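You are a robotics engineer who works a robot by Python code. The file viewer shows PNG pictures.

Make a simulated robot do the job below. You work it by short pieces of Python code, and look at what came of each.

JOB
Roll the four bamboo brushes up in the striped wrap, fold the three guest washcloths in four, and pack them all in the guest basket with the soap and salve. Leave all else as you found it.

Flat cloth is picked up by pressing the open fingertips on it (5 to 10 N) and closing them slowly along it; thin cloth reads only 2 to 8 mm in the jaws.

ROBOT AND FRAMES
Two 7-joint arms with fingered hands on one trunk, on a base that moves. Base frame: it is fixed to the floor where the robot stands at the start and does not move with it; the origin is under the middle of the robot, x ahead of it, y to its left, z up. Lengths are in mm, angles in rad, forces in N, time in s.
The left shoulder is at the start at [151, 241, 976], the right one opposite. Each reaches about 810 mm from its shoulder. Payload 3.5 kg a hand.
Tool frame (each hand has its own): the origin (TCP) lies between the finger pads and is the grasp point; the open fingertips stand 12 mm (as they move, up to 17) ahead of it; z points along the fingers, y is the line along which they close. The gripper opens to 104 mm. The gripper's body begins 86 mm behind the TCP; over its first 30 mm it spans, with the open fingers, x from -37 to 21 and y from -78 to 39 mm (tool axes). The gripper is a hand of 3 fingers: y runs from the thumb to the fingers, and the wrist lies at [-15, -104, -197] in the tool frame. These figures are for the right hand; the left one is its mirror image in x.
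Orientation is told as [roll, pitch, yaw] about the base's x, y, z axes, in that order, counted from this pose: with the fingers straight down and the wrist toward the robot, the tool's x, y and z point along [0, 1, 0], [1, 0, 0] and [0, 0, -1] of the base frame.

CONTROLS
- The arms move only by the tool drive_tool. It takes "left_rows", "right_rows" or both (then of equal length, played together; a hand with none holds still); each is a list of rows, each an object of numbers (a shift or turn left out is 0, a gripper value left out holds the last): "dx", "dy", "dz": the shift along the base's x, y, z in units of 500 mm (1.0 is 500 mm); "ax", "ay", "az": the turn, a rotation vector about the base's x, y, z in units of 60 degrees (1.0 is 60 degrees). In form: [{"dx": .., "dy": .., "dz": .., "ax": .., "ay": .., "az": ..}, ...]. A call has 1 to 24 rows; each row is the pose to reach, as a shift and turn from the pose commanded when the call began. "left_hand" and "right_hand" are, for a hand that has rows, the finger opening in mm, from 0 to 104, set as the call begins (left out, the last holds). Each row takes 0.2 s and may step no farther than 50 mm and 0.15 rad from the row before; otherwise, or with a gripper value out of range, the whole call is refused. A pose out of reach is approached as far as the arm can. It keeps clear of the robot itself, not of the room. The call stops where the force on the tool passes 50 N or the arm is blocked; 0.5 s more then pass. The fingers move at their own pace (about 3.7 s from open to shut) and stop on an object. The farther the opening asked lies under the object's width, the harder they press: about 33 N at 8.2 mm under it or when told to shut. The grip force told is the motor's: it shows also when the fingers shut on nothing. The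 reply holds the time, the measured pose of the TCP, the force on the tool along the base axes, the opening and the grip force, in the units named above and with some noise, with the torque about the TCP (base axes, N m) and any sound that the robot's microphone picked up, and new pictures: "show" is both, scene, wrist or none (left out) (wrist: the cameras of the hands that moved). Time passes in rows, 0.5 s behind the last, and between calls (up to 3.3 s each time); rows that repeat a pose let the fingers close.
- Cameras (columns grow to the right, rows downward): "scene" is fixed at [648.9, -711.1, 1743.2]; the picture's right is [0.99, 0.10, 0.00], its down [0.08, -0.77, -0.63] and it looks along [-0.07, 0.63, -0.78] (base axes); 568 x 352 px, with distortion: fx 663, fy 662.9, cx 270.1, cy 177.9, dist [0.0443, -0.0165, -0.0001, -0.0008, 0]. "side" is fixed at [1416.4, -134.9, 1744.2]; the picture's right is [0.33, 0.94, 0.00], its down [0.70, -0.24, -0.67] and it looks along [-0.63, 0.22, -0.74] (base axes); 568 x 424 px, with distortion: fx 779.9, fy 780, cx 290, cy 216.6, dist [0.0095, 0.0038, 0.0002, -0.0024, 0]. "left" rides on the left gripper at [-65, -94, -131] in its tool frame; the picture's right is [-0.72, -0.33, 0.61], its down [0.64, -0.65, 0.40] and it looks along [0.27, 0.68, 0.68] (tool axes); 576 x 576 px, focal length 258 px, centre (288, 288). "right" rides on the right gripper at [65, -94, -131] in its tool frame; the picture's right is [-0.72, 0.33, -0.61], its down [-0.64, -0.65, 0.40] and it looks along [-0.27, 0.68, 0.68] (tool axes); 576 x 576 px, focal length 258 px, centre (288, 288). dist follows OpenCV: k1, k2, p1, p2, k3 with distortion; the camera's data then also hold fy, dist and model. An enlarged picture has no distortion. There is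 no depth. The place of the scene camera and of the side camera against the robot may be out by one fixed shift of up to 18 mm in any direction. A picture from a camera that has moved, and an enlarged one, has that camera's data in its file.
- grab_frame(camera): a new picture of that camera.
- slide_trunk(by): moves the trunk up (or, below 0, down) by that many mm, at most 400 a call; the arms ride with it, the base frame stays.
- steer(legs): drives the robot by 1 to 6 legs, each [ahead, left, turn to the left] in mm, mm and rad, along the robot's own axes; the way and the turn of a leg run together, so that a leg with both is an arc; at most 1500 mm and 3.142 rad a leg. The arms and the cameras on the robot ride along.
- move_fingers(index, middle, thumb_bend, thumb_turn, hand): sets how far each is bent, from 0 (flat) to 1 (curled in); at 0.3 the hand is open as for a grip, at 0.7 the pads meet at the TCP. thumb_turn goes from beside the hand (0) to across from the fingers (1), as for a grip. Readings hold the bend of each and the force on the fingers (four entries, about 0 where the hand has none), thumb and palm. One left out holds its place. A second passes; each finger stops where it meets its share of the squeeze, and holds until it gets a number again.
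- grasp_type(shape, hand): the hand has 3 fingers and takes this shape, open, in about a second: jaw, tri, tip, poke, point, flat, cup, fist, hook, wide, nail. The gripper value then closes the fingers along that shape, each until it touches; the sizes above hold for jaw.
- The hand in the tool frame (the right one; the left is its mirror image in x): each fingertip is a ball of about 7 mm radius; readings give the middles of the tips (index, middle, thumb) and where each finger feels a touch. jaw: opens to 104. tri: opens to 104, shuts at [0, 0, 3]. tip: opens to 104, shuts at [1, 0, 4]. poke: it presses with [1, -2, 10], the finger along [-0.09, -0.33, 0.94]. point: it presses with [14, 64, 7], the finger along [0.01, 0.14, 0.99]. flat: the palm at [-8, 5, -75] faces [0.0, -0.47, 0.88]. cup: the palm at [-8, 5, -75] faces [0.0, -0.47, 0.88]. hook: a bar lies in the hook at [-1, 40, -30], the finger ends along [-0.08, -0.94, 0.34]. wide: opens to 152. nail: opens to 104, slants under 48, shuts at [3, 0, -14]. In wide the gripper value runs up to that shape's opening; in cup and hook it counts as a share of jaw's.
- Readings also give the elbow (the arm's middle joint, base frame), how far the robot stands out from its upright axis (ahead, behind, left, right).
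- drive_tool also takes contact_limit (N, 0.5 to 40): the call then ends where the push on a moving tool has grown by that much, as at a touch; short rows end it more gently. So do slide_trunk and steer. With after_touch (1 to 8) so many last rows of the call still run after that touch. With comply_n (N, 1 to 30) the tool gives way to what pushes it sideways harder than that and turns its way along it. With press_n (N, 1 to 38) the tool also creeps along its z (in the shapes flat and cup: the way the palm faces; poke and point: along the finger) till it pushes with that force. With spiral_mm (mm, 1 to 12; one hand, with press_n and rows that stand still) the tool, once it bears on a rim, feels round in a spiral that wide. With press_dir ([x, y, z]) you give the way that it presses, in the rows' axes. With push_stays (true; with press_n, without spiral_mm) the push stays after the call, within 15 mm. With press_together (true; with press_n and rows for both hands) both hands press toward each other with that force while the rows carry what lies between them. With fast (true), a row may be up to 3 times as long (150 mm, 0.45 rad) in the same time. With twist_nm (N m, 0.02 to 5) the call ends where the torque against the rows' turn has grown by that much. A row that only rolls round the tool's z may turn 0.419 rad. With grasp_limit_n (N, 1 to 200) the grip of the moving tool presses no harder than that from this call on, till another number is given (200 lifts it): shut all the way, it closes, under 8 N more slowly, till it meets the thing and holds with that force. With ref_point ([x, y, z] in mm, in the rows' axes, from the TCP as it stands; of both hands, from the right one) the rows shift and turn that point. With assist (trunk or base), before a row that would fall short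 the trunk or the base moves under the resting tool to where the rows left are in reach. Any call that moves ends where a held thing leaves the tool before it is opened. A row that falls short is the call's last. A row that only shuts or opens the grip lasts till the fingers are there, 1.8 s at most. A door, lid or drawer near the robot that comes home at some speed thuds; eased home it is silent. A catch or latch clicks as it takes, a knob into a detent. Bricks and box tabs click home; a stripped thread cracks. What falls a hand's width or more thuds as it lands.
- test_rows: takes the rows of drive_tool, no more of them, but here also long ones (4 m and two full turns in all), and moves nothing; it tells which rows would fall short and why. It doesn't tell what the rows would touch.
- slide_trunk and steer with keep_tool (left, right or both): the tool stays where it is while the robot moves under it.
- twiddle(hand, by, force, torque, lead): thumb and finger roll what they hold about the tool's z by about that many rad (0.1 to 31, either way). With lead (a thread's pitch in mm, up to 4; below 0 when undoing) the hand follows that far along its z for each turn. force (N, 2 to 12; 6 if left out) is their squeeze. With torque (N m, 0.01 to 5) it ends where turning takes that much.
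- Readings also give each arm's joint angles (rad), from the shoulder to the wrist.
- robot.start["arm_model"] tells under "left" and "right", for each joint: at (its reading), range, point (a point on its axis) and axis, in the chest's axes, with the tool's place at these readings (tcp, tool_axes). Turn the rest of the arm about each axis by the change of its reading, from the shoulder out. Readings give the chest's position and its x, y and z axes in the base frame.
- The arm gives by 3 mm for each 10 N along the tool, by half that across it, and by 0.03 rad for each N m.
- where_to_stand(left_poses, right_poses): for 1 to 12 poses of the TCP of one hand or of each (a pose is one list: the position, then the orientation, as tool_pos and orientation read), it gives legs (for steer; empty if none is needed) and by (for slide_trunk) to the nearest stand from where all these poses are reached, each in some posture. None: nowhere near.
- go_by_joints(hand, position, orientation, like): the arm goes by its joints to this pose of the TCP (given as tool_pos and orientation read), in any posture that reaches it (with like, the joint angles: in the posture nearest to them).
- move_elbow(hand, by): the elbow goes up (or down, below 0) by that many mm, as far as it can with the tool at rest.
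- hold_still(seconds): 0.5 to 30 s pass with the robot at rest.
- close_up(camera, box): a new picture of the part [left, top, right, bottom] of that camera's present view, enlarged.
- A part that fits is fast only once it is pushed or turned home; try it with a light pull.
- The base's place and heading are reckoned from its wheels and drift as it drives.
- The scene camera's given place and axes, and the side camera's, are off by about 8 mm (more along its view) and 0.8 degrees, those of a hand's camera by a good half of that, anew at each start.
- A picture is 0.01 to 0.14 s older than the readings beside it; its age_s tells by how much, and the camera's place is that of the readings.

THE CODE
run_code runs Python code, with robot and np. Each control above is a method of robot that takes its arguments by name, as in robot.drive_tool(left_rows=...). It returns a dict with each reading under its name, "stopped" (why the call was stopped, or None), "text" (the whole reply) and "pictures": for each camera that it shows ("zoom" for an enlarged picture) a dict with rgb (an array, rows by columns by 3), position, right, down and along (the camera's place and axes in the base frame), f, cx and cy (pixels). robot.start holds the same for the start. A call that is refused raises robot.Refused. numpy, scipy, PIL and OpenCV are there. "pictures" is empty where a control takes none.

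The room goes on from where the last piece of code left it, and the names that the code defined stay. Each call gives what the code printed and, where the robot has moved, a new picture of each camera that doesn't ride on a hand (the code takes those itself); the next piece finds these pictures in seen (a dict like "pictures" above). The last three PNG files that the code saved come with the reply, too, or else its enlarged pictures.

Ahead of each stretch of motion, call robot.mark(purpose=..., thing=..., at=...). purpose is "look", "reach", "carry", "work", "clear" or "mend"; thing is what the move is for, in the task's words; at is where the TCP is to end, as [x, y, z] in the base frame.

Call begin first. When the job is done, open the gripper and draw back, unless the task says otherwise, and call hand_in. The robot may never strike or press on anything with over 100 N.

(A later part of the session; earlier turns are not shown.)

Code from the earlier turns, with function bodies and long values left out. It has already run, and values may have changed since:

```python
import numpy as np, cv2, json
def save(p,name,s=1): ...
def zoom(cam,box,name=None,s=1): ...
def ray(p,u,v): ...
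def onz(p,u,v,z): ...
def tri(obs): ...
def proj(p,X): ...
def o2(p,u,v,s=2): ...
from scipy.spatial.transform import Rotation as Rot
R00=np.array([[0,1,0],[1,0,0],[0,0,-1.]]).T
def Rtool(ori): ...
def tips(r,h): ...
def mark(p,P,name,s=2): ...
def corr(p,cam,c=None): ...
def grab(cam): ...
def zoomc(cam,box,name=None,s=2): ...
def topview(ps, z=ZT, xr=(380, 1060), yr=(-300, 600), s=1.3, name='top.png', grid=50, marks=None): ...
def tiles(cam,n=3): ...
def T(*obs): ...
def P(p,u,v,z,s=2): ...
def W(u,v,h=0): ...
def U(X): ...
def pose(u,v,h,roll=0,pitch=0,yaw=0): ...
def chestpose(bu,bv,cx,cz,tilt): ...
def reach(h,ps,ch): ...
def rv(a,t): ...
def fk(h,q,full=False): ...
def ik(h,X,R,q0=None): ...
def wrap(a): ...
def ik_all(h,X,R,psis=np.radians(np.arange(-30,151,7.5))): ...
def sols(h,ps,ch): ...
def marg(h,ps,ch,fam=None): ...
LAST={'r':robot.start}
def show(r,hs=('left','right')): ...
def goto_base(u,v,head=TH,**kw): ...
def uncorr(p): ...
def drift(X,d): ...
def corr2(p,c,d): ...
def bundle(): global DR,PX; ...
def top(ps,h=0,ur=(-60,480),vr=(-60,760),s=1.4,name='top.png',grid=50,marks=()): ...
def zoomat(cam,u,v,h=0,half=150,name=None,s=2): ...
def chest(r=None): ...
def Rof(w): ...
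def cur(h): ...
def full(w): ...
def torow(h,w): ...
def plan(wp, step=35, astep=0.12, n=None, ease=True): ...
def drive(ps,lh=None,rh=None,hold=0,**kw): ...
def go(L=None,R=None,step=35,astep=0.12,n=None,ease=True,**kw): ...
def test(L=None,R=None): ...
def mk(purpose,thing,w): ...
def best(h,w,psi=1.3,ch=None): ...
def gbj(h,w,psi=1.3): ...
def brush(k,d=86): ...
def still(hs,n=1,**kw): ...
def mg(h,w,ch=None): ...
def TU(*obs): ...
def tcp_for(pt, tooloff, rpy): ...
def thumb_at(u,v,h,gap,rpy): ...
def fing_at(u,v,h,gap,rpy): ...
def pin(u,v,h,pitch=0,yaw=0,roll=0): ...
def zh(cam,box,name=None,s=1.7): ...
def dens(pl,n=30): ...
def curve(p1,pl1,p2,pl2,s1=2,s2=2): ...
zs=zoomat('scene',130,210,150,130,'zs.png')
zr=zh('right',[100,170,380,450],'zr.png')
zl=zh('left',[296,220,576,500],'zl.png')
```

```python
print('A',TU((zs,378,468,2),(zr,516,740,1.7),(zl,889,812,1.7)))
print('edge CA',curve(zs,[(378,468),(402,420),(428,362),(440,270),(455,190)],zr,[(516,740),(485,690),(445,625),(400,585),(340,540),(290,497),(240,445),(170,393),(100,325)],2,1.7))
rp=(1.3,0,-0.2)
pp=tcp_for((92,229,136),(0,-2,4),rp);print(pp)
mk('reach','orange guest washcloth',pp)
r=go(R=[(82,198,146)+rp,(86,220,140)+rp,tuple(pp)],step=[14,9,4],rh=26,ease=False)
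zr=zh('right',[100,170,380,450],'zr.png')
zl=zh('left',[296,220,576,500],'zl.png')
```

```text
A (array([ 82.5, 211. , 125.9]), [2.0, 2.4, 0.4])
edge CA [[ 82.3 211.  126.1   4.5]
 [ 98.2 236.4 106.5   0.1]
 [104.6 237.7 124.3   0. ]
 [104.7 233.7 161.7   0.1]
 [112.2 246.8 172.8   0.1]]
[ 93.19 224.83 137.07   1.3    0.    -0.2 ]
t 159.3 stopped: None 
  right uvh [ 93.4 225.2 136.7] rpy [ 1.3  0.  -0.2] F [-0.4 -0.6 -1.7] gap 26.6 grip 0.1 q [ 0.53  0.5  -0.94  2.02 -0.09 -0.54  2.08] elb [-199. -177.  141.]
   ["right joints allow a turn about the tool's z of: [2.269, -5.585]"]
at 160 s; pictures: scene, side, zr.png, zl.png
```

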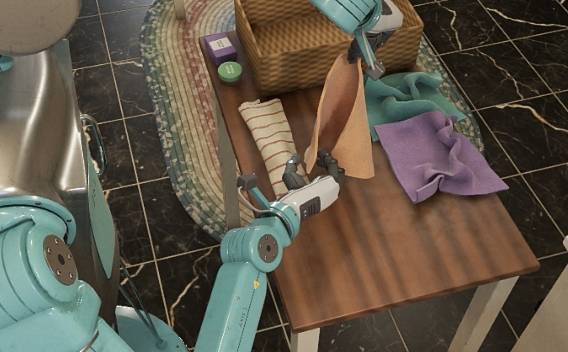

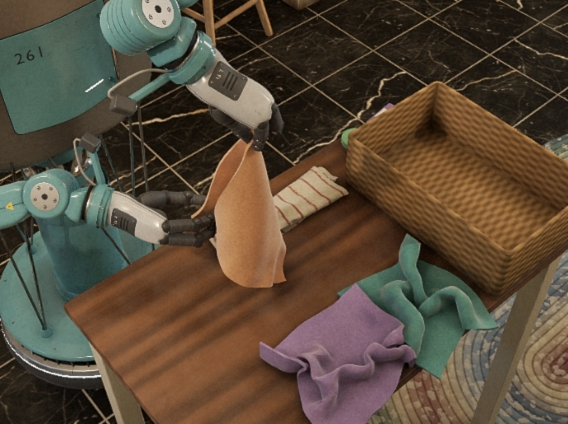

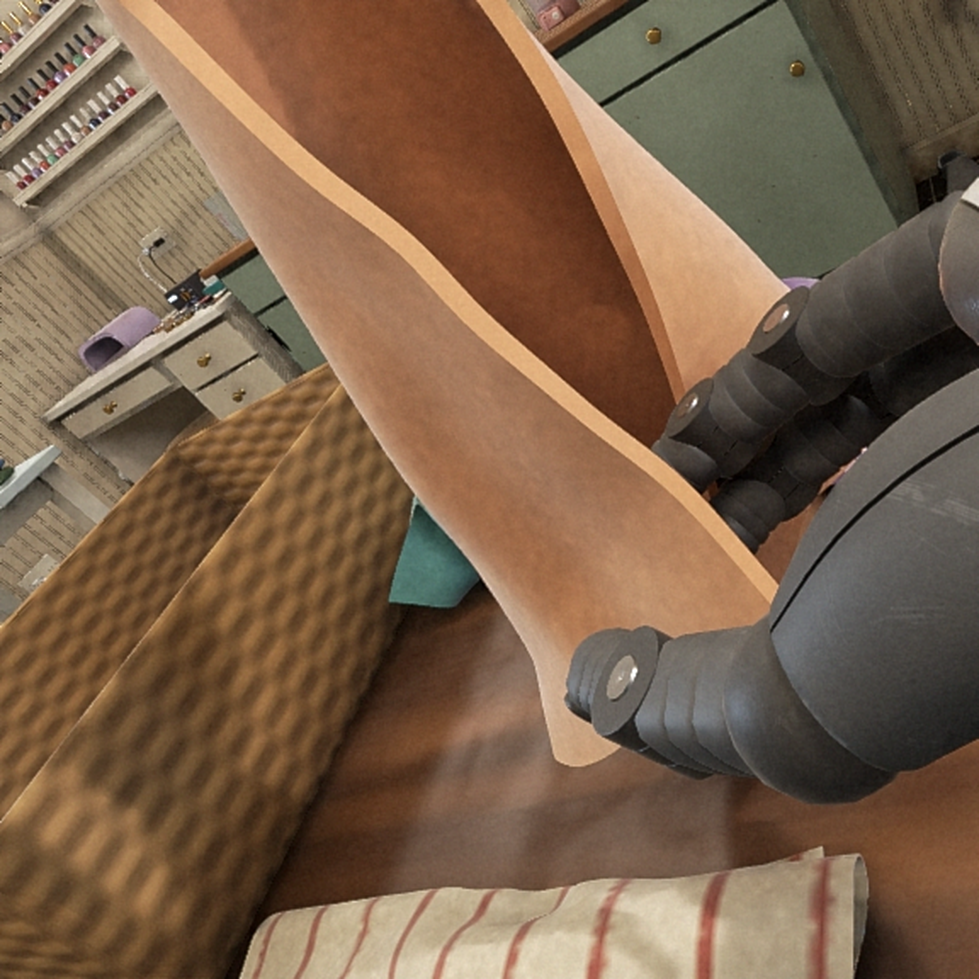

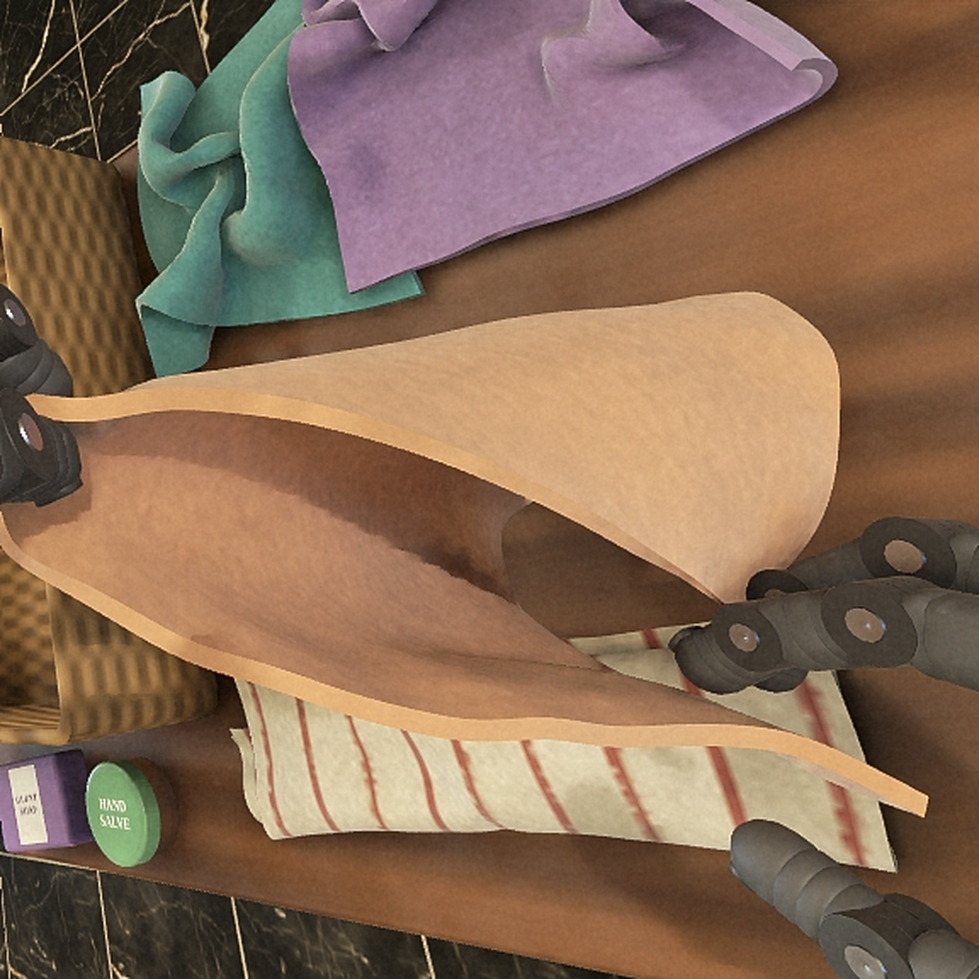

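```python
r=still(['right'],4,right_hand=0,grasp_limit_n=20)
zh('right',[200,240,400,440],'zr.png')
Ls=np.array([(172,250,318,0.1,0,0.0),(160,228,298,-0.25,0,-0.7),(145,212,272,-0.45,0,-1.3)])
rel=np.array([(-58,-112,-155),(-25,-184,-78),(0,-205,0)])
Rs=np.c_[Ls[:,:3]+rel,[(1.1,0.1,-0.15),(0.7,0.25,-0.05),(0.3,0.35,0)]]
test(L=list(Ls),R=list(Rs))
```

```text
t 164.5 stopped: None 
  right uvh [ 93.2 225.3 137. ] rpy [ 1.3 -0.  -0.2] F [-0.5 -0.8 -1.8] gap 0.0 grip 19.7 q [ 0.53  0.5  -0.94  2.02 -0.09 -0.54  2.08] elb [-199. -177.  141.]
every row is in reach
left fingertips at the last pose, as now bent (base frame): [[677.0, 8.0, 1016.0], [687.0, 20.0, 1009.0], [674.0, 21.0, 1013.0]]
right fingertips at the last pose, as now bent (base frame): [[755.0, -168.0, 1015.0], [756.0, -188.0, 1010.0], [745.0, -178.0, 1017.0]]
at 165 s; pictures: scene, side, zr.png
```

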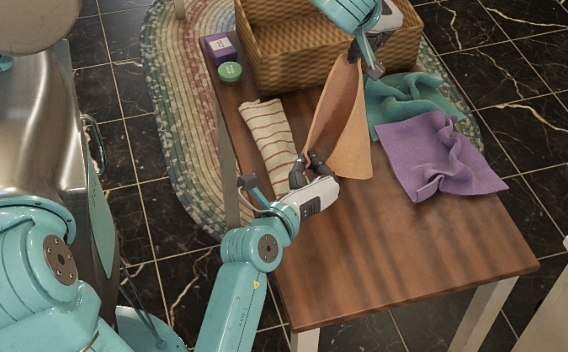

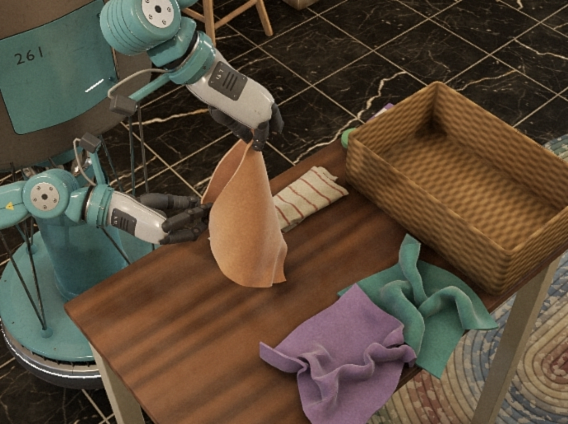

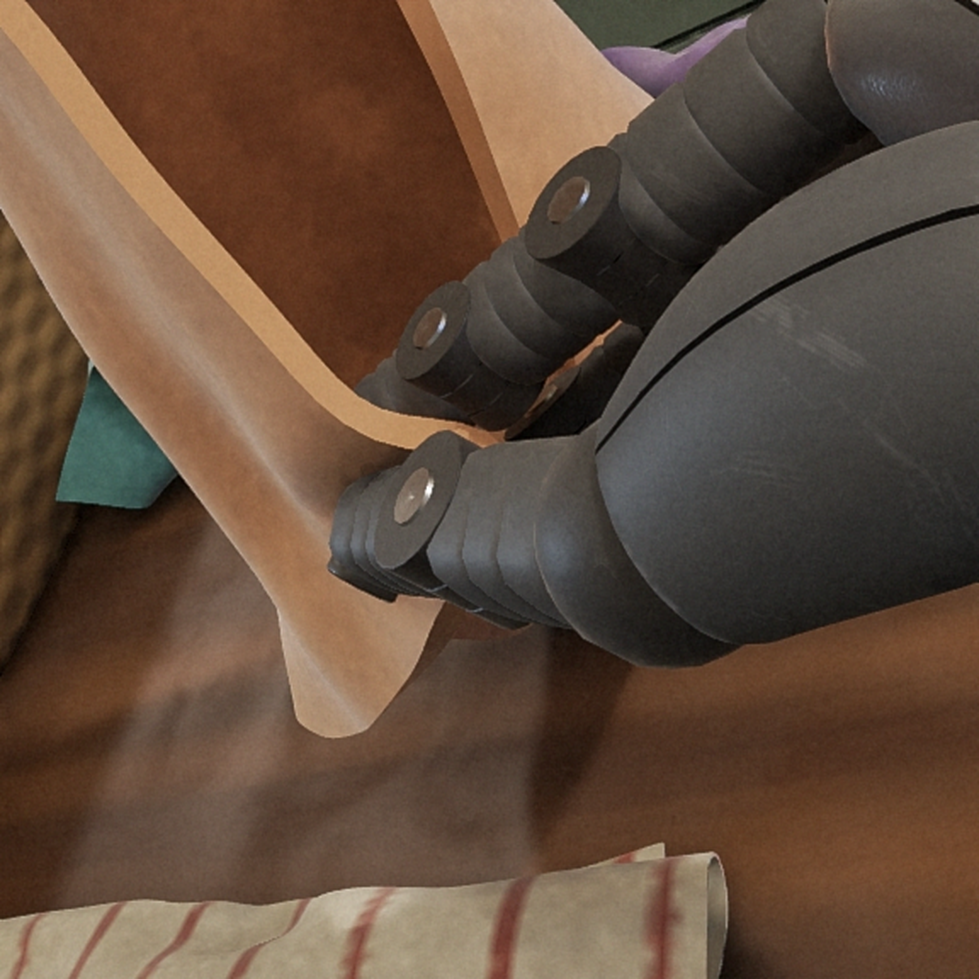

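```python
mk('work','orange guest washcloth',Rs[-1][:3])
r=go(L=list(Ls),R=list(Rs),step=28,astep=0.12)
l=grab('left');r_=grab('right')
save(l,'l.png',1.6);save(r_,'r.png',1.6)
zd=zoomat('side',140,110,170,220,'zd.png')
```

```text
t 168.7 stopped: None 
  left uvh [145.4 210.1 272.7] rpy [-0.45 -0.01 -1.31] F [-0.2 -6.2  1.3] gap 0.0 grip 20.1 q [ 1.71  0.3  -1.28  1.03  2.08 -1.42 -0.43] elb [-13. 493. 389.]
  right uvh [144.4   8.3 272.8] rpy [ 0.3   0.36 -0.  ] F [ 0.2  5.  -2.3] gap 0.0 grip 19.8 q [ 1.74  0.81 -1.26  1.69  1.51 -1.49  1.02] elb [ -80. -251.  398.]
   ["left joints allow a turn about the tool's z of: [0.524, -2.443]", "right joints allow a turn about the tool's z of: [1.92, -1.92]"]
at 170 s; pictures: scene, side, l.png, r.png, zd.png
```

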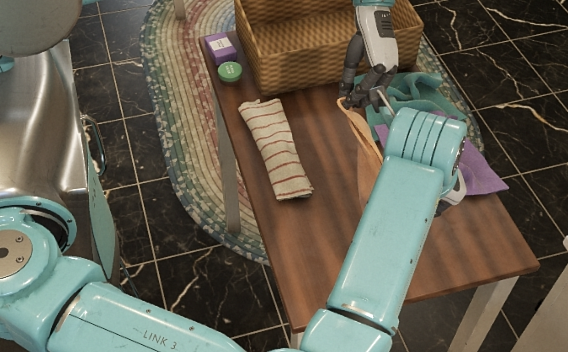

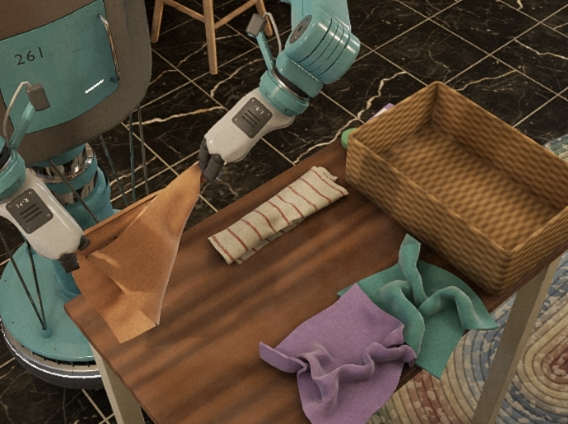

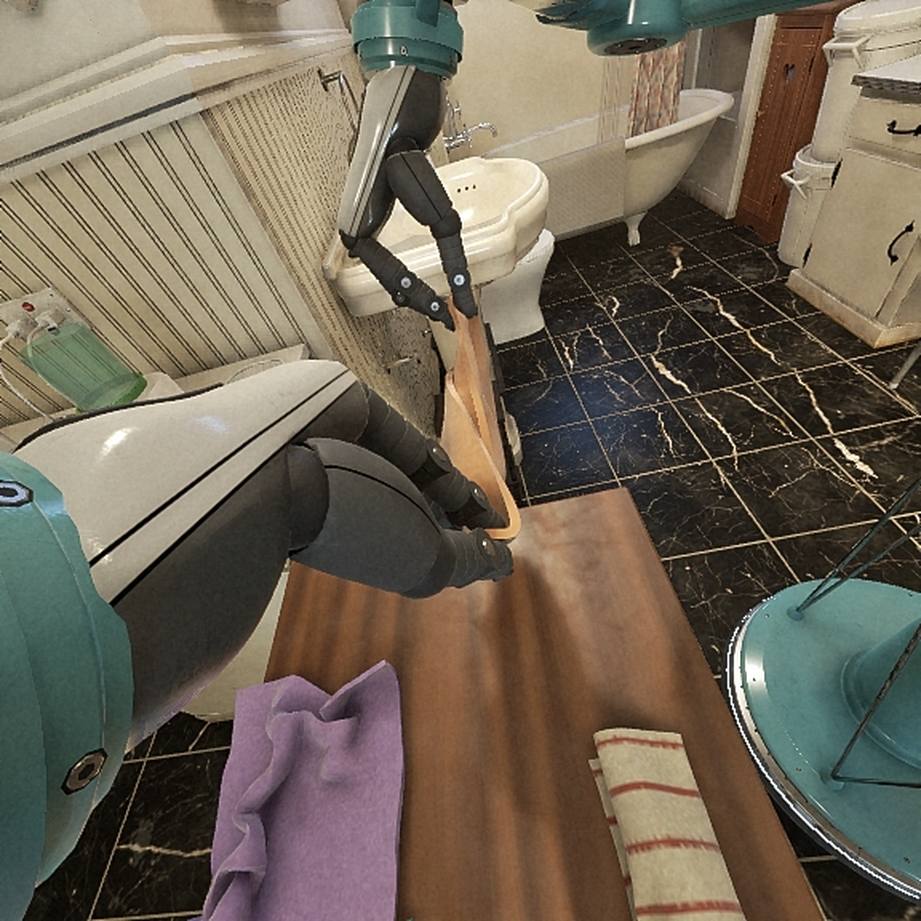

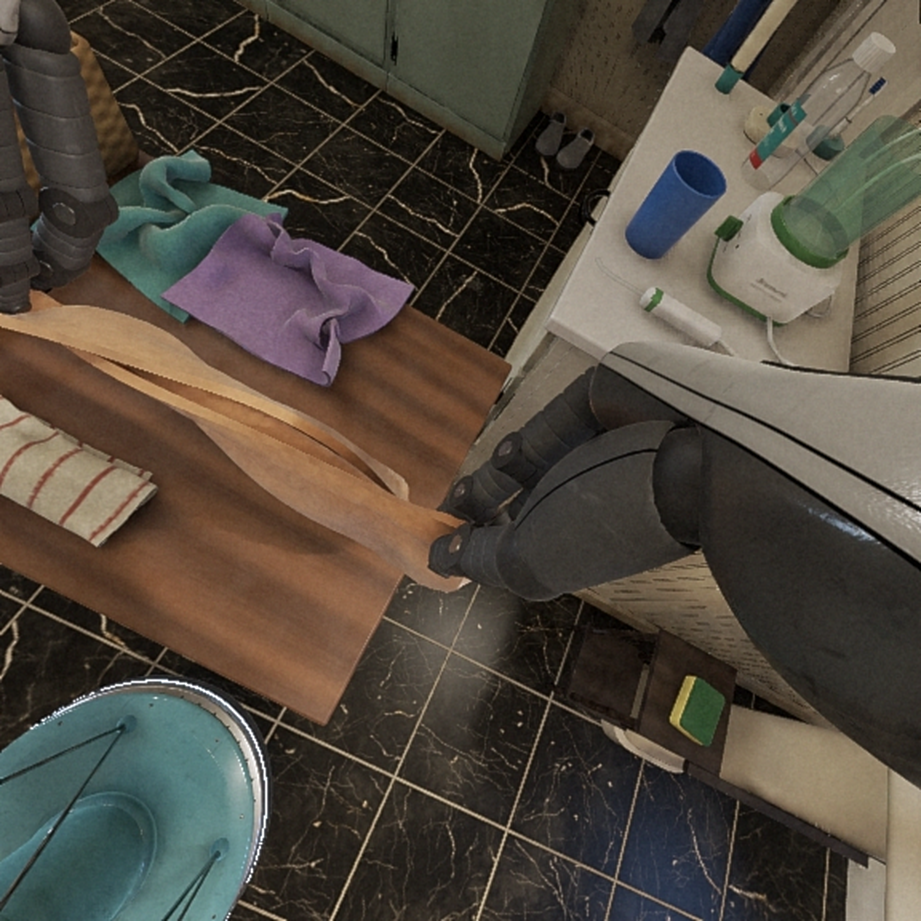

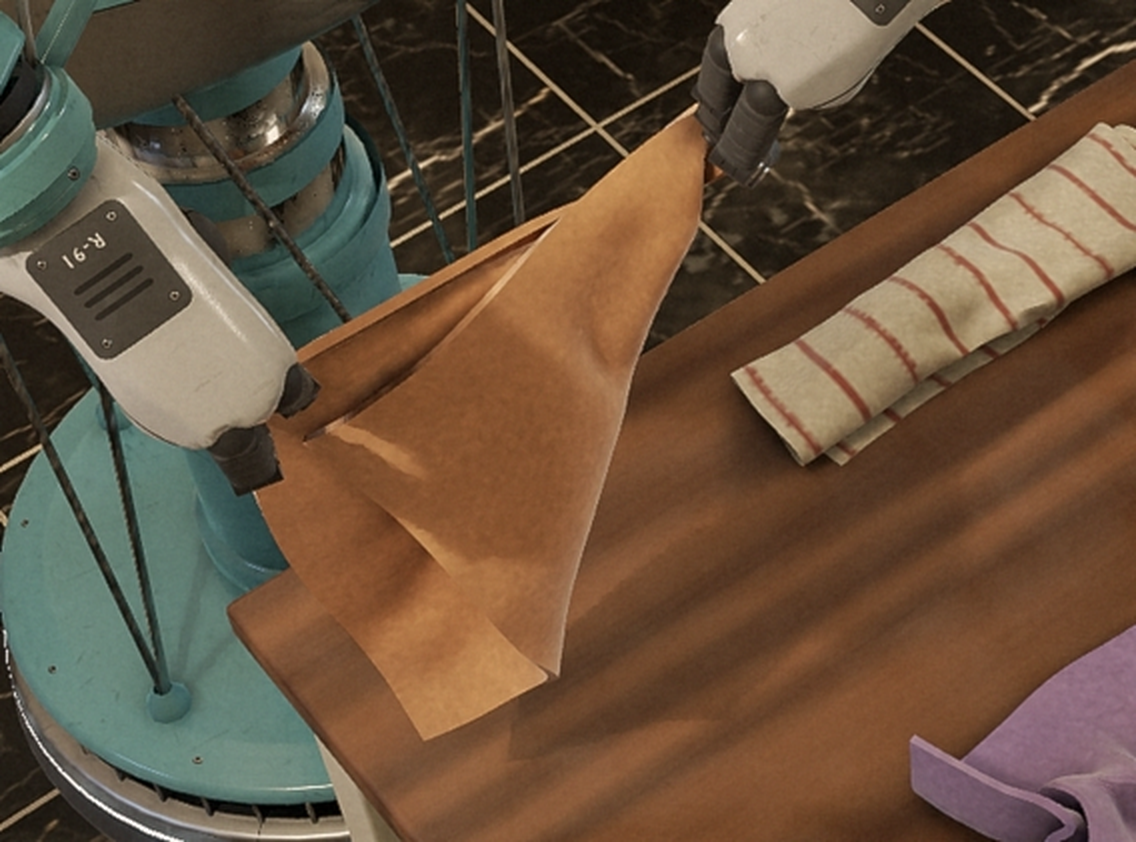

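```python
for j in robot.start['arm_model']['left']['joints'] if 'joints' in robot.start['arm_model']['left'] else []: print(j['range'])
def unw(rpy,e=(0,-1,0)):
    Rt=Rot.from_euler('xyz',rpy).as_matrix()@R00; z=Rt[:,2]; n=-Rt[:,1]; e=np.array(e,float)
    ax=np.cross(z,e); s=np.linalg.norm(ax); a=np.arctan2(s,z@e)
    n2=Rot.from_rotvec(ax/s*a).apply(n) if s>1e-6 else n
    near=np.cross([0,0,1.],e)*-1
    return np.degrees(np.arctan2(n2[2],n2@near)),np.degrees(a)
print(unw((0,0,0.8)),unw((-1.57,0.5,0)))
zd=zoomat('side',140,110,170,220,'zd.png')
```

```text
(np.float64(45.83662361046586), np.float64(90.0)) (np.float64(28.647889756541158), np.float64(0.04562616446075568))
at 170 s; pictures: zd.png
```

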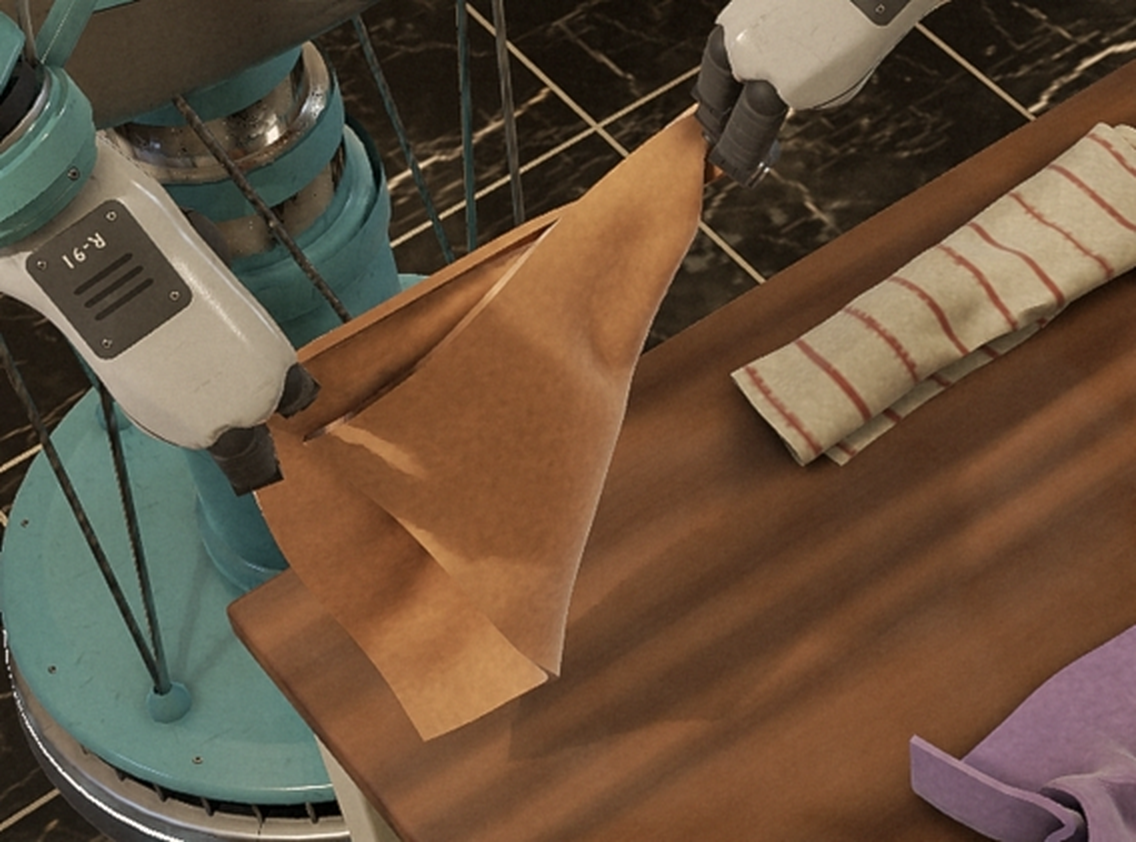

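```python
import time
def feas(h,w,ch=None,q7=(-2.9,2.9)):
    w=full(w); ps=[float(a) for a in W(*w[:3])]+[float(a) for a in Rot.from_matrix(Rof(w)@R00.T).as_euler('xyz')]
    ss=[s for s in sols(h,ps,ch or chest()) if s[1][5]<0 and s[1][1]<1.5 and q7[0]<s[1][6]<q7[1]]
    if not ss: return None
    s=max(ss,key=lambda s:s[2]); return round(float(s[2]),2),round(np.degrees(s[0])),s[1].round(2)
t0=time.time(); print(feas('left',(140,210,260,0,0,0.8))); print(time.time()-t0)
for pos in [(60,210,260),(140,210,130),(15,210,25)]:
    res=[]
    for roll in (-1.2,-0.8,-0.4,0):
        for pitch in (0,0.5,1.0):
            for yaw in (0.3,0.7,1.1):
                a,b=unw((roll,pitch,yaw))
                if a<55: continue
                f=feas('left',pos+(roll,pitch,yaw),q7=(0.3,2.9))
                if f and f[0]>0.1: res.append((round(a),round(b),roll,pitch,yaw,f))
    print(pos); [print('  ',x) for x in sorted(res,key=lambda x:-x[0])[:8]]
print(time.time()-t0)
```

```text
(0.37, 135, array([ 2.28, -0.03, -2.01,  1.48,  1.62, -1.58,  2.17]))
0.011185407638549805
(60, 210, 260)
   (82, 41, 0, 1.0, 1.1, (0.72, 105, array([ 2.05,  0.52, -1.76,  1.7 ,  2.1 , -1.29,  2.19])))
   (76, 30, -0.4, 1.0, 1.1, (0.36, 128, array([ 2.44,  0.54, -2.21,  2.06,  2.01, -0.69,  2.63])))
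   (74, 65, 0, 0.5, 1.1, (0.59, 128, array([ 2.32,  0.24, -1.95,  1.71,  2.  , -1.41,  2.41])))
   (74, 57, 0, 1.0, 0.7, (0.6, 112, array([ 2.1 ,  0.38, -1.87,  1.47,  2.26, -1.39,  1.67])))
   (70, 37, -0.4, 1.0, 0.7, (0.66, 90, array([ 1.81,  0.64, -1.48,  1.85,  1.83, -1.28,  2.2 ])))
   (66, 76, 0, 1.0, 0.3, (0.48, 120, array([ 2.12,  0.2 , -1.96,  1.25,  2.35, -1.52,  1.2 ])))
   (65, 22, -0.8, 1.0, 0.7, (0.33, 53, array([ 1.12,  0.54, -0.73,  2.18,  1.2 , -1.61,  2.59])))
   (63, 53, -0.4, 1.0, 0.3, (0.68, 105, array([ 2.02,  0.51, -1.78,  1.6 ,  2.18, -1.25,  1.58])))
(140, 210, 130)
   (82, 41, 0, 1.0, 1.1, (0.73, 105, array([ 1.77,  0.35, -1.83,  1.25,  2.01, -1.2 ,  1.88])))
   (76, 30, -0.4, 1.0, 1.1, (0.58, 68, array([ 1.24,  0.51, -1.13,  1.69,  1.23, -1.34,  2.43])))
   (74, 65, 0, 0.5, 1.1, (0.57, 112, array([ 1.88,  0.17, -1.89,  1.36,  1.64, -1.4 ,  2.27])))
   (74, 57, 0, 1.0, 0.7, (0.57, 105, array([ 1.73,  0.17, -1.81,  0.92,  2.06, -1.42,  1.37])))
   (70, 32, -0.8, 1.0, 1.1, (0.44, 30, array([ 0.67,  0.24, -0.58,  1.97,  0.51, -1.57,  2.5 ])))
   (70, 37, -0.4, 1.0, 0.7, (0.87, 90, array([ 1.58,  0.49, -1.57,  1.42,  1.73, -1.14,  1.86])))
   (66, 76, 0, 1.0, 0.3, (0.28, 90, array([ 1.63, -0.12, -1.55,  0.39,  1.75, -1.71,  0.81])))
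   (65, 22, -0.8, 1.0, 0.7, (0.73, 60, array([ 1.05,  0.56, -0.97,  1.78,  1.11, -1.21,  2.27])))
(15, 210, 25)
   (82, 41, 0, 1.0, 1.1, (0.76, 82, array([ 1.26,  0.55, -1.51,  1.75,  1.39, -1.22,  2.25])))
   (76, 30, -0.4, 1.0, 1.1, (0.47, 45, array([ 0.57,  0.48, -0.83,  2.04,  0.74, -1.46,  2.39])))
   (74, 65, 0, 0.5, 1.1, (0.35, 90, array([ 1.43,  0.31, -1.69,  1.81,  1.14, -1.57,  2.65])))
   (74, 57, 0, 1.0, 0.7, (0.79, 98, array([ 1.49,  0.42, -1.78,  1.54,  1.69, -1.17,  1.76])))
   (70, 32, -0.8, 1.0, 1.1, (0.32, 0, array([-0.02,  0.01, -0.4 ,  2.19,  0.13, -1.4 ,  2.1 ])))
   (70, 37, -0.4, 1.0, 0.7, (0.66, 60, array([ 0.85,  0.56, -1.05,  1.86,  1.09, -1.34,  2.03])))
   (66, 76, 0, 1.0, 0.3, (0.67, 98, array([ 1.49,  0.27, -1.77,  1.34,  1.74, -1.33,  1.33])))
   (65, 22, -0.8, 1.0, 0.7, (0.44, 7, array([ 0.14,  0.08, -0.31,  2.07,  0.5 , -1.53,  1.73])))
0.34204912185668945
at 170 s; pictures: none, as the robot has not moved
```

```python
poss=[(40,210,260),(140,210,130),(160,210,100),(15,210,25)]
res=[]
for roll in (-0.8,-0.4,0,0.4):
    for pitch in (0.6,0.8,1.0,1.2,1.4):
        for yaw in (1.1,1.4,1.7,2.0,2.3):
            a,b=unw((roll,pitch,yaw))
            fs=[feas('left',pos+(roll,pitch,yaw),q7=(0.3,2.95)) for pos in poss]
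            if all(fs): 
                Rt=Rot.from_euler('xyz',(roll,pitch,yaw)).as_matrix()@R00
                res.append((round(a),round(b),roll,pitch,yaw,[f[0] for f in fs],[f[1] for f in fs],Rt[:,2].round(2)))
[print(x) for x in sorted(res,key=lambda x:-x[0])[:25]]
print(robot.start['arm_model']['left'] if False else '')
```

```text
(122, 50, 0.4, 0.6, 2.3, [0.07, 0.24, 0.27, 0.01], [142, 135, 128, 150], array([ 0.06, -0.65, -0.76]))
(115, 41, 0.4, 0.8, 2.3, [0.13, 0.24, 0.28, 0.01], [142, 135, 128, 22], array([ 0.15, -0.75, -0.64]))
(114, 51, 0.4, 0.6, 2.0, [0.26, 0.45, 0.45, 0.18], [135, 120, 112, 135], array([-0.14, -0.63, -0.76]))
(109, 40, 0.4, 0.8, 2.0, [0.3, 0.49, 0.55, 0.18], [135, 120, 112, 45], array([-0.08, -0.76, -0.64]))
(108, 33, 0.4, 1.0, 2.3, [0.15, 0.25, 0.31, 0.21], [142, 128, 128, 22], array([ 0.23, -0.84, -0.5 ]))
(106, 56, 0.4, 0.6, 1.7, [0.47, 0.43, 0.35, 0.36], [128, 120, 105, 120], array([-0.32, -0.57, -0.76]))
(103, 30, 0.4, 1.0, 2.0, [0.37, 0.55, 0.6, 0.33], [128, 112, 105, 45], array([-0.03, -0.87, -0.5 ]))
(102, 45, 0.4, 0.8, 1.7, [0.52, 0.59, 0.52, 0.44], [120, 112, 105, 112], array([-0.3 , -0.71, -0.64]))
(102, 26, 0.4, 1.2, 2.3, [0.07, 0.26, 0.36, 0.37], [135, 30, 30, 15], array([ 0.28, -0.9 , -0.33]))
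(99, 35, 0.4, 1.0, 1.7, [0.55, 0.72, 0.64, 0.57], [112, 105, 98, 105], array([-0.29, -0.82, -0.5 ]))
(99, 19, 0.4, 1.2, 2.0, [0.41, 0.65, 0.71, 0.48], [120, 105, 98, 38], array([ 0.  , -0.94, -0.33]))
(97, 63, 0.4, 0.6, 1.4, [0.45, 0.35, 0.21, 0.58], [135, 120, 90, 105], array([-0.47, -0.45, -0.76]))
(96, 54, 0.4, 0.8, 1.4, [0.52, 0.46, 0.36, 0.67], [120, 112, 98, 105], array([-0.5 , -0.58, -0.64]))
(96, 26, 0.4, 1.2, 1.7, [0.6, 0.74, 0.72, 0.77], [98, 90, 90, 98], array([-0.28, -0.9 , -0.33]))
(94, 46, 0.4, 1.0, 1.4, [0.54, 0.55, 0.43, 0.79], [105, 112, 98, 98], array([-0.52, -0.7 , -0.5 ]))
(94, 9, 0.4, 1.4, 2.0, [0.42, 0.75, 0.83, 0.65], [112, 98, 82, 38], array([ 0.02, -0.99, -0.16]))
(93, 45, 0, 0.8, 1.7, [0.21, 0.27, 0.33, 0.18], [150, 135, 60, 45], array([ 0.09, -0.71, -0.7 ]))
(93, 39, 0.4, 1.2, 1.4, [0.6, 0.56, 0.44, 0.83], [98, 105, 98, 90], array([-0.53, -0.78, -0.33]))
(93, 18, 0.4, 1.4, 1.7, [0.65, 0.79, 0.76, 0.86], [82, 82, 82, 68], array([-0.27, -0.95, -0.16]))
(92, 33, 0, 1.0, 1.7, [0.19, 0.33, 0.43, 0.33], [142, 53, 53, 38], array([ 0.11, -0.83, -0.54]))
(91, 22, 0, 1.2, 1.7, [0.21, 0.45, 0.54, 0.48], [128, 45, 45, 30], array([ 0.12, -0.92, -0.36]))
(91, 12, 0, 1.4, 1.7, [0.3, 0.64, 0.71, 0.55], [120, 105, 98, 22], array([ 0.13, -0.98, -0.17]))
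(89, 14, 0, 1.4, 1.4, [0.54, 0.9, 0.87, 0.75], [90, 82, 82, 53], array([-0.17, -0.97, -0.17]))
(88, 23, 0, 1.2, 1.4, [0.54, 0.84, 0.86, 0.65], [112, 98, 90, 60], array([-0.16, -0.92, -0.36]))
(88, 29, 0, 1.4, 1.1, [0.71, 0.66, 0.64, 0.96], [82, 90, 90, 82], array([-0.45, -0.88, -0.17]))
at 170 s; pictures: none, as the robot has not moved
```

```python
for u in (20,40,60):
  print(u,[ (p,(lambda f:f and f[0])(feas('right',(u,8,262,0.3,p,0)))) for p in (0.2,0.4,0.6,0.8)],feas('left',(u,208,262,-0.1,1.0,1.45)))
Ls=[(130,206,274,-0.35,0.2,-0.5),(105,206,274,-0.25,0.55,0.4),(75,207,272,-0.1,1.0,1.45)]
Rs=[(130,8,274,0.3,0.38,0),(105,6,274,0.3,0.42,0),(75,2,272,0.3,0.5,0)]
test(L=Ls,R=Rs)
mk('mend','orange guest washcloth',Ls[-1][:3])
r=go(L=Ls,R=Rs,step=28,astep=0.14)
l=grab('left');r_=grab('right')
save(l,'l.png',1.6);save(r_,'r.png',1.6)
zd=zoomat('side',75,110,170,220,'zd.png')
```

```text
20 [(0.2, 0.14), (0.4, 0.31), (0.6, 0.48), (0.8, 0.56)] (0.3, 135, array([ 2.57,  0.47, -2.27,  2.13,  2.23, -0.7 ,  2.69]))
40 [(0.2, 0.22), (0.4, 0.39), (0.6, 0.57), (0.8, 0.58)] (0.29, 135, array([ 2.54,  0.45, -2.28,  2.05,  2.28, -0.72,  2.62]))
60 [(0.2, 0.3), (0.4, 0.47), (0.6, 0.66), (0.8, 0.6)] (0.36, 128, array([ 2.42,  0.5 , -2.16,  1.96,  2.18, -0.83,  2.64]))
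every row is in reach
left fingertips at the last pose, as now bent (base frame): [[622.0, -13.0, 1011.0], [607.0, -21.0, 1014.0], [620.0, -22.0, 1023.0]]
right fingertips at the last pose, as now bent (base frame): [[692.0, -199.0, 1014.0], [693.0, -219.0, 1010.0], [683.0, -209.0, 1018.0]]
t 175.2 stopped: None 
  left uvh [ 75.  208.9 271.2] rpy [-0.1   1.01  1.45] F [-2.6  2.7  0.4] gap 0.0 grip 20.9 q [ 2.04  0.61 -1.69  1.9   1.89 -1.18  2.77] elb [-56. 578. 465.]
  right uvh [ 76.1   1.  271.5] rpy [ 0.3   0.49 -0.  ] F [-0.1  0.5 -0.8] gap 0.0 grip 20.0 q [ 1.72  0.92 -1.22  1.87  1.64 -1.58  1.14] elb [-103. -274.  396.]
   ["left joints allow a turn about the tool's z of: [6.283, -1.047]", "right joints allow a turn about the tool's z of: [1.92, -2.269]"]
at 177 s; pictures: scene, side, l.png, r.png, zd.png
```

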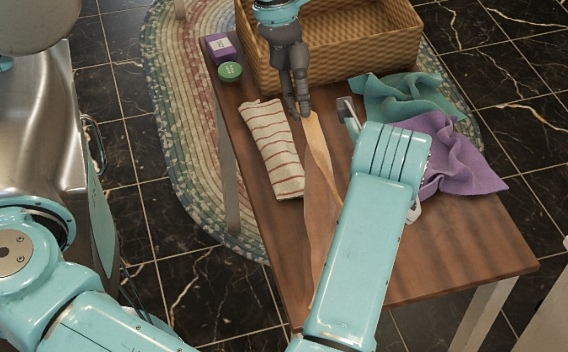

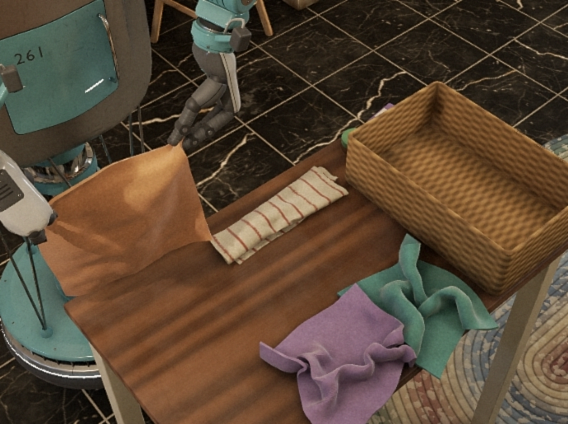

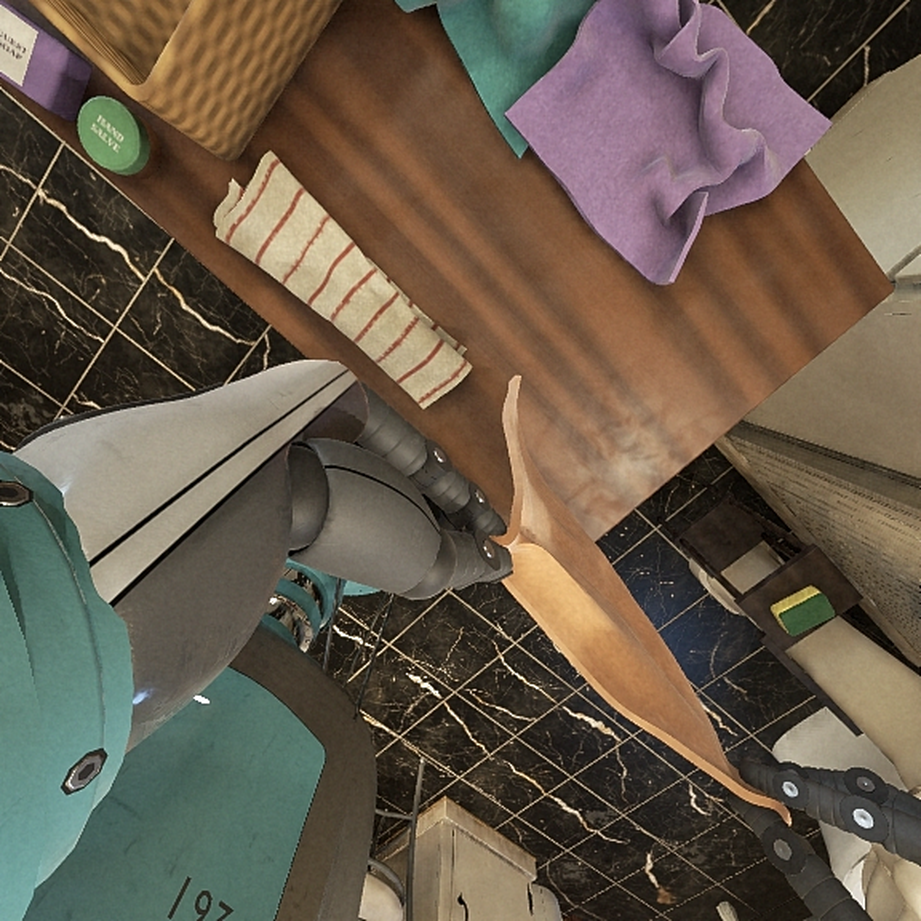

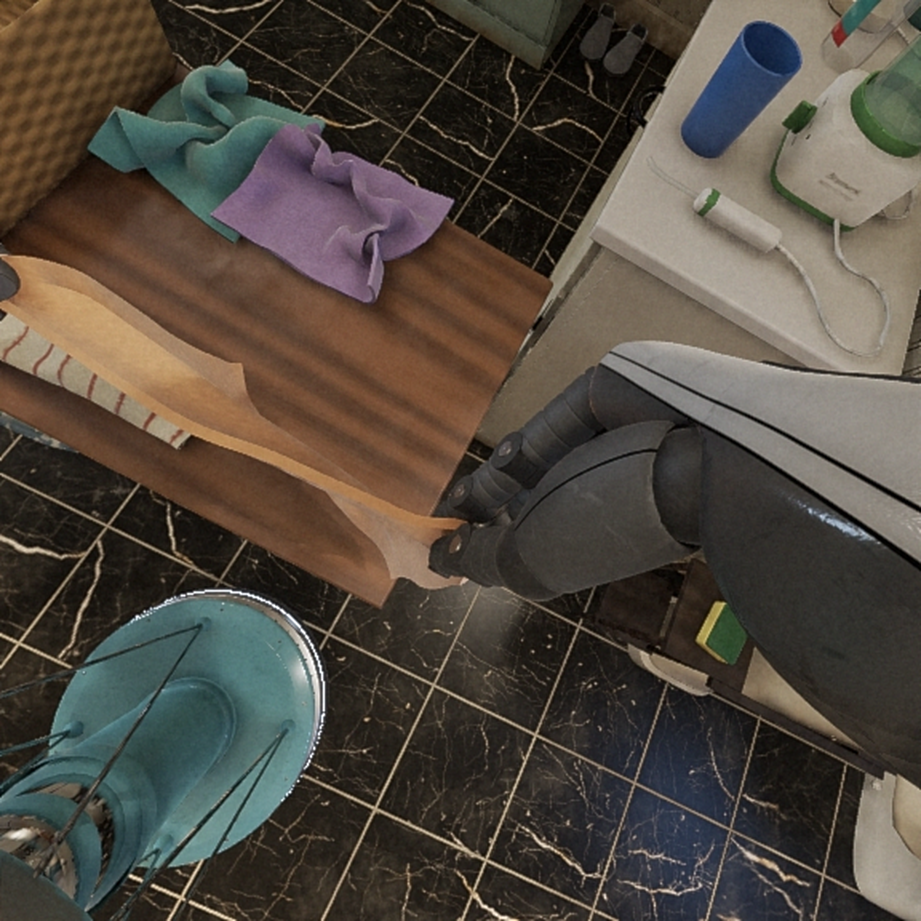

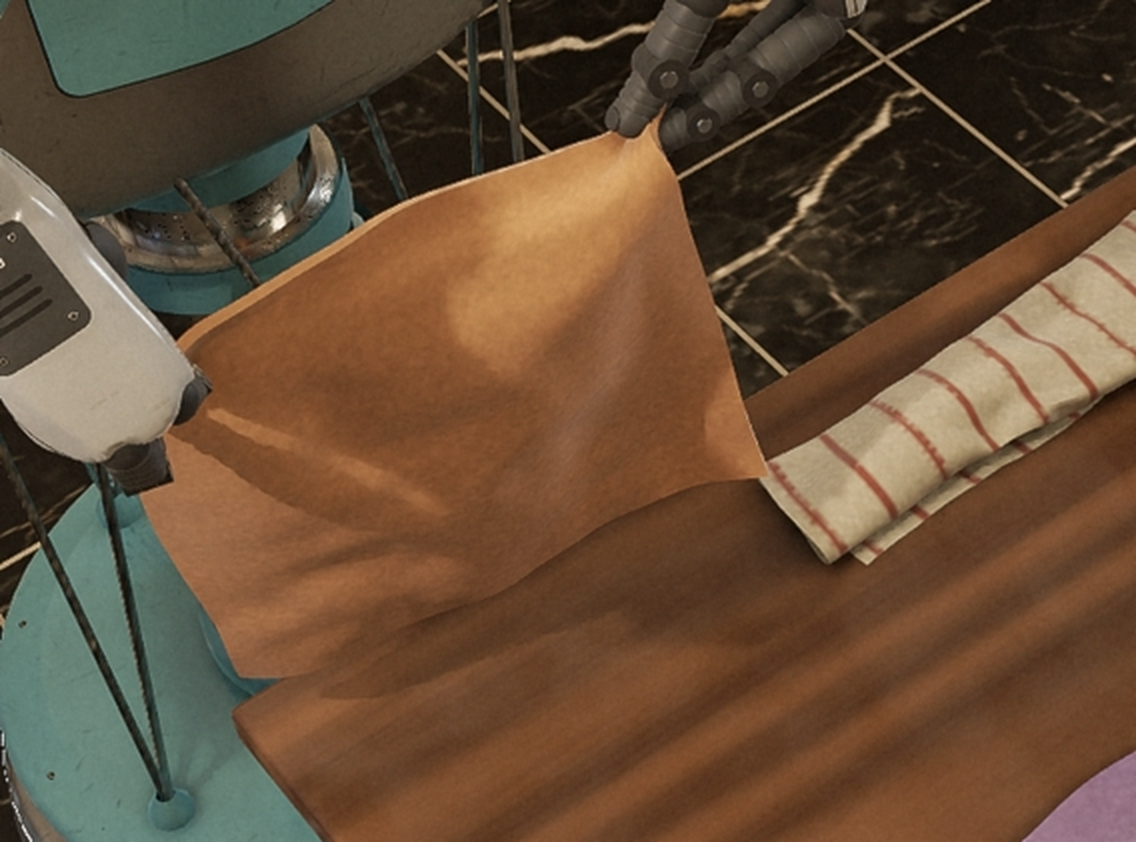

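```python
zd=zoomat('side',75,110,170,220,'zd.png')
zd=zoomat('side',75,110,170,220,'zd.png')
zl=zh('left',[260,190,540,470],'zl.png')
zr=zh('right',[0,130,320,450],'zr.png')
```

```text
at 178 s; pictures: zd.png, zl.png, zr.png
```

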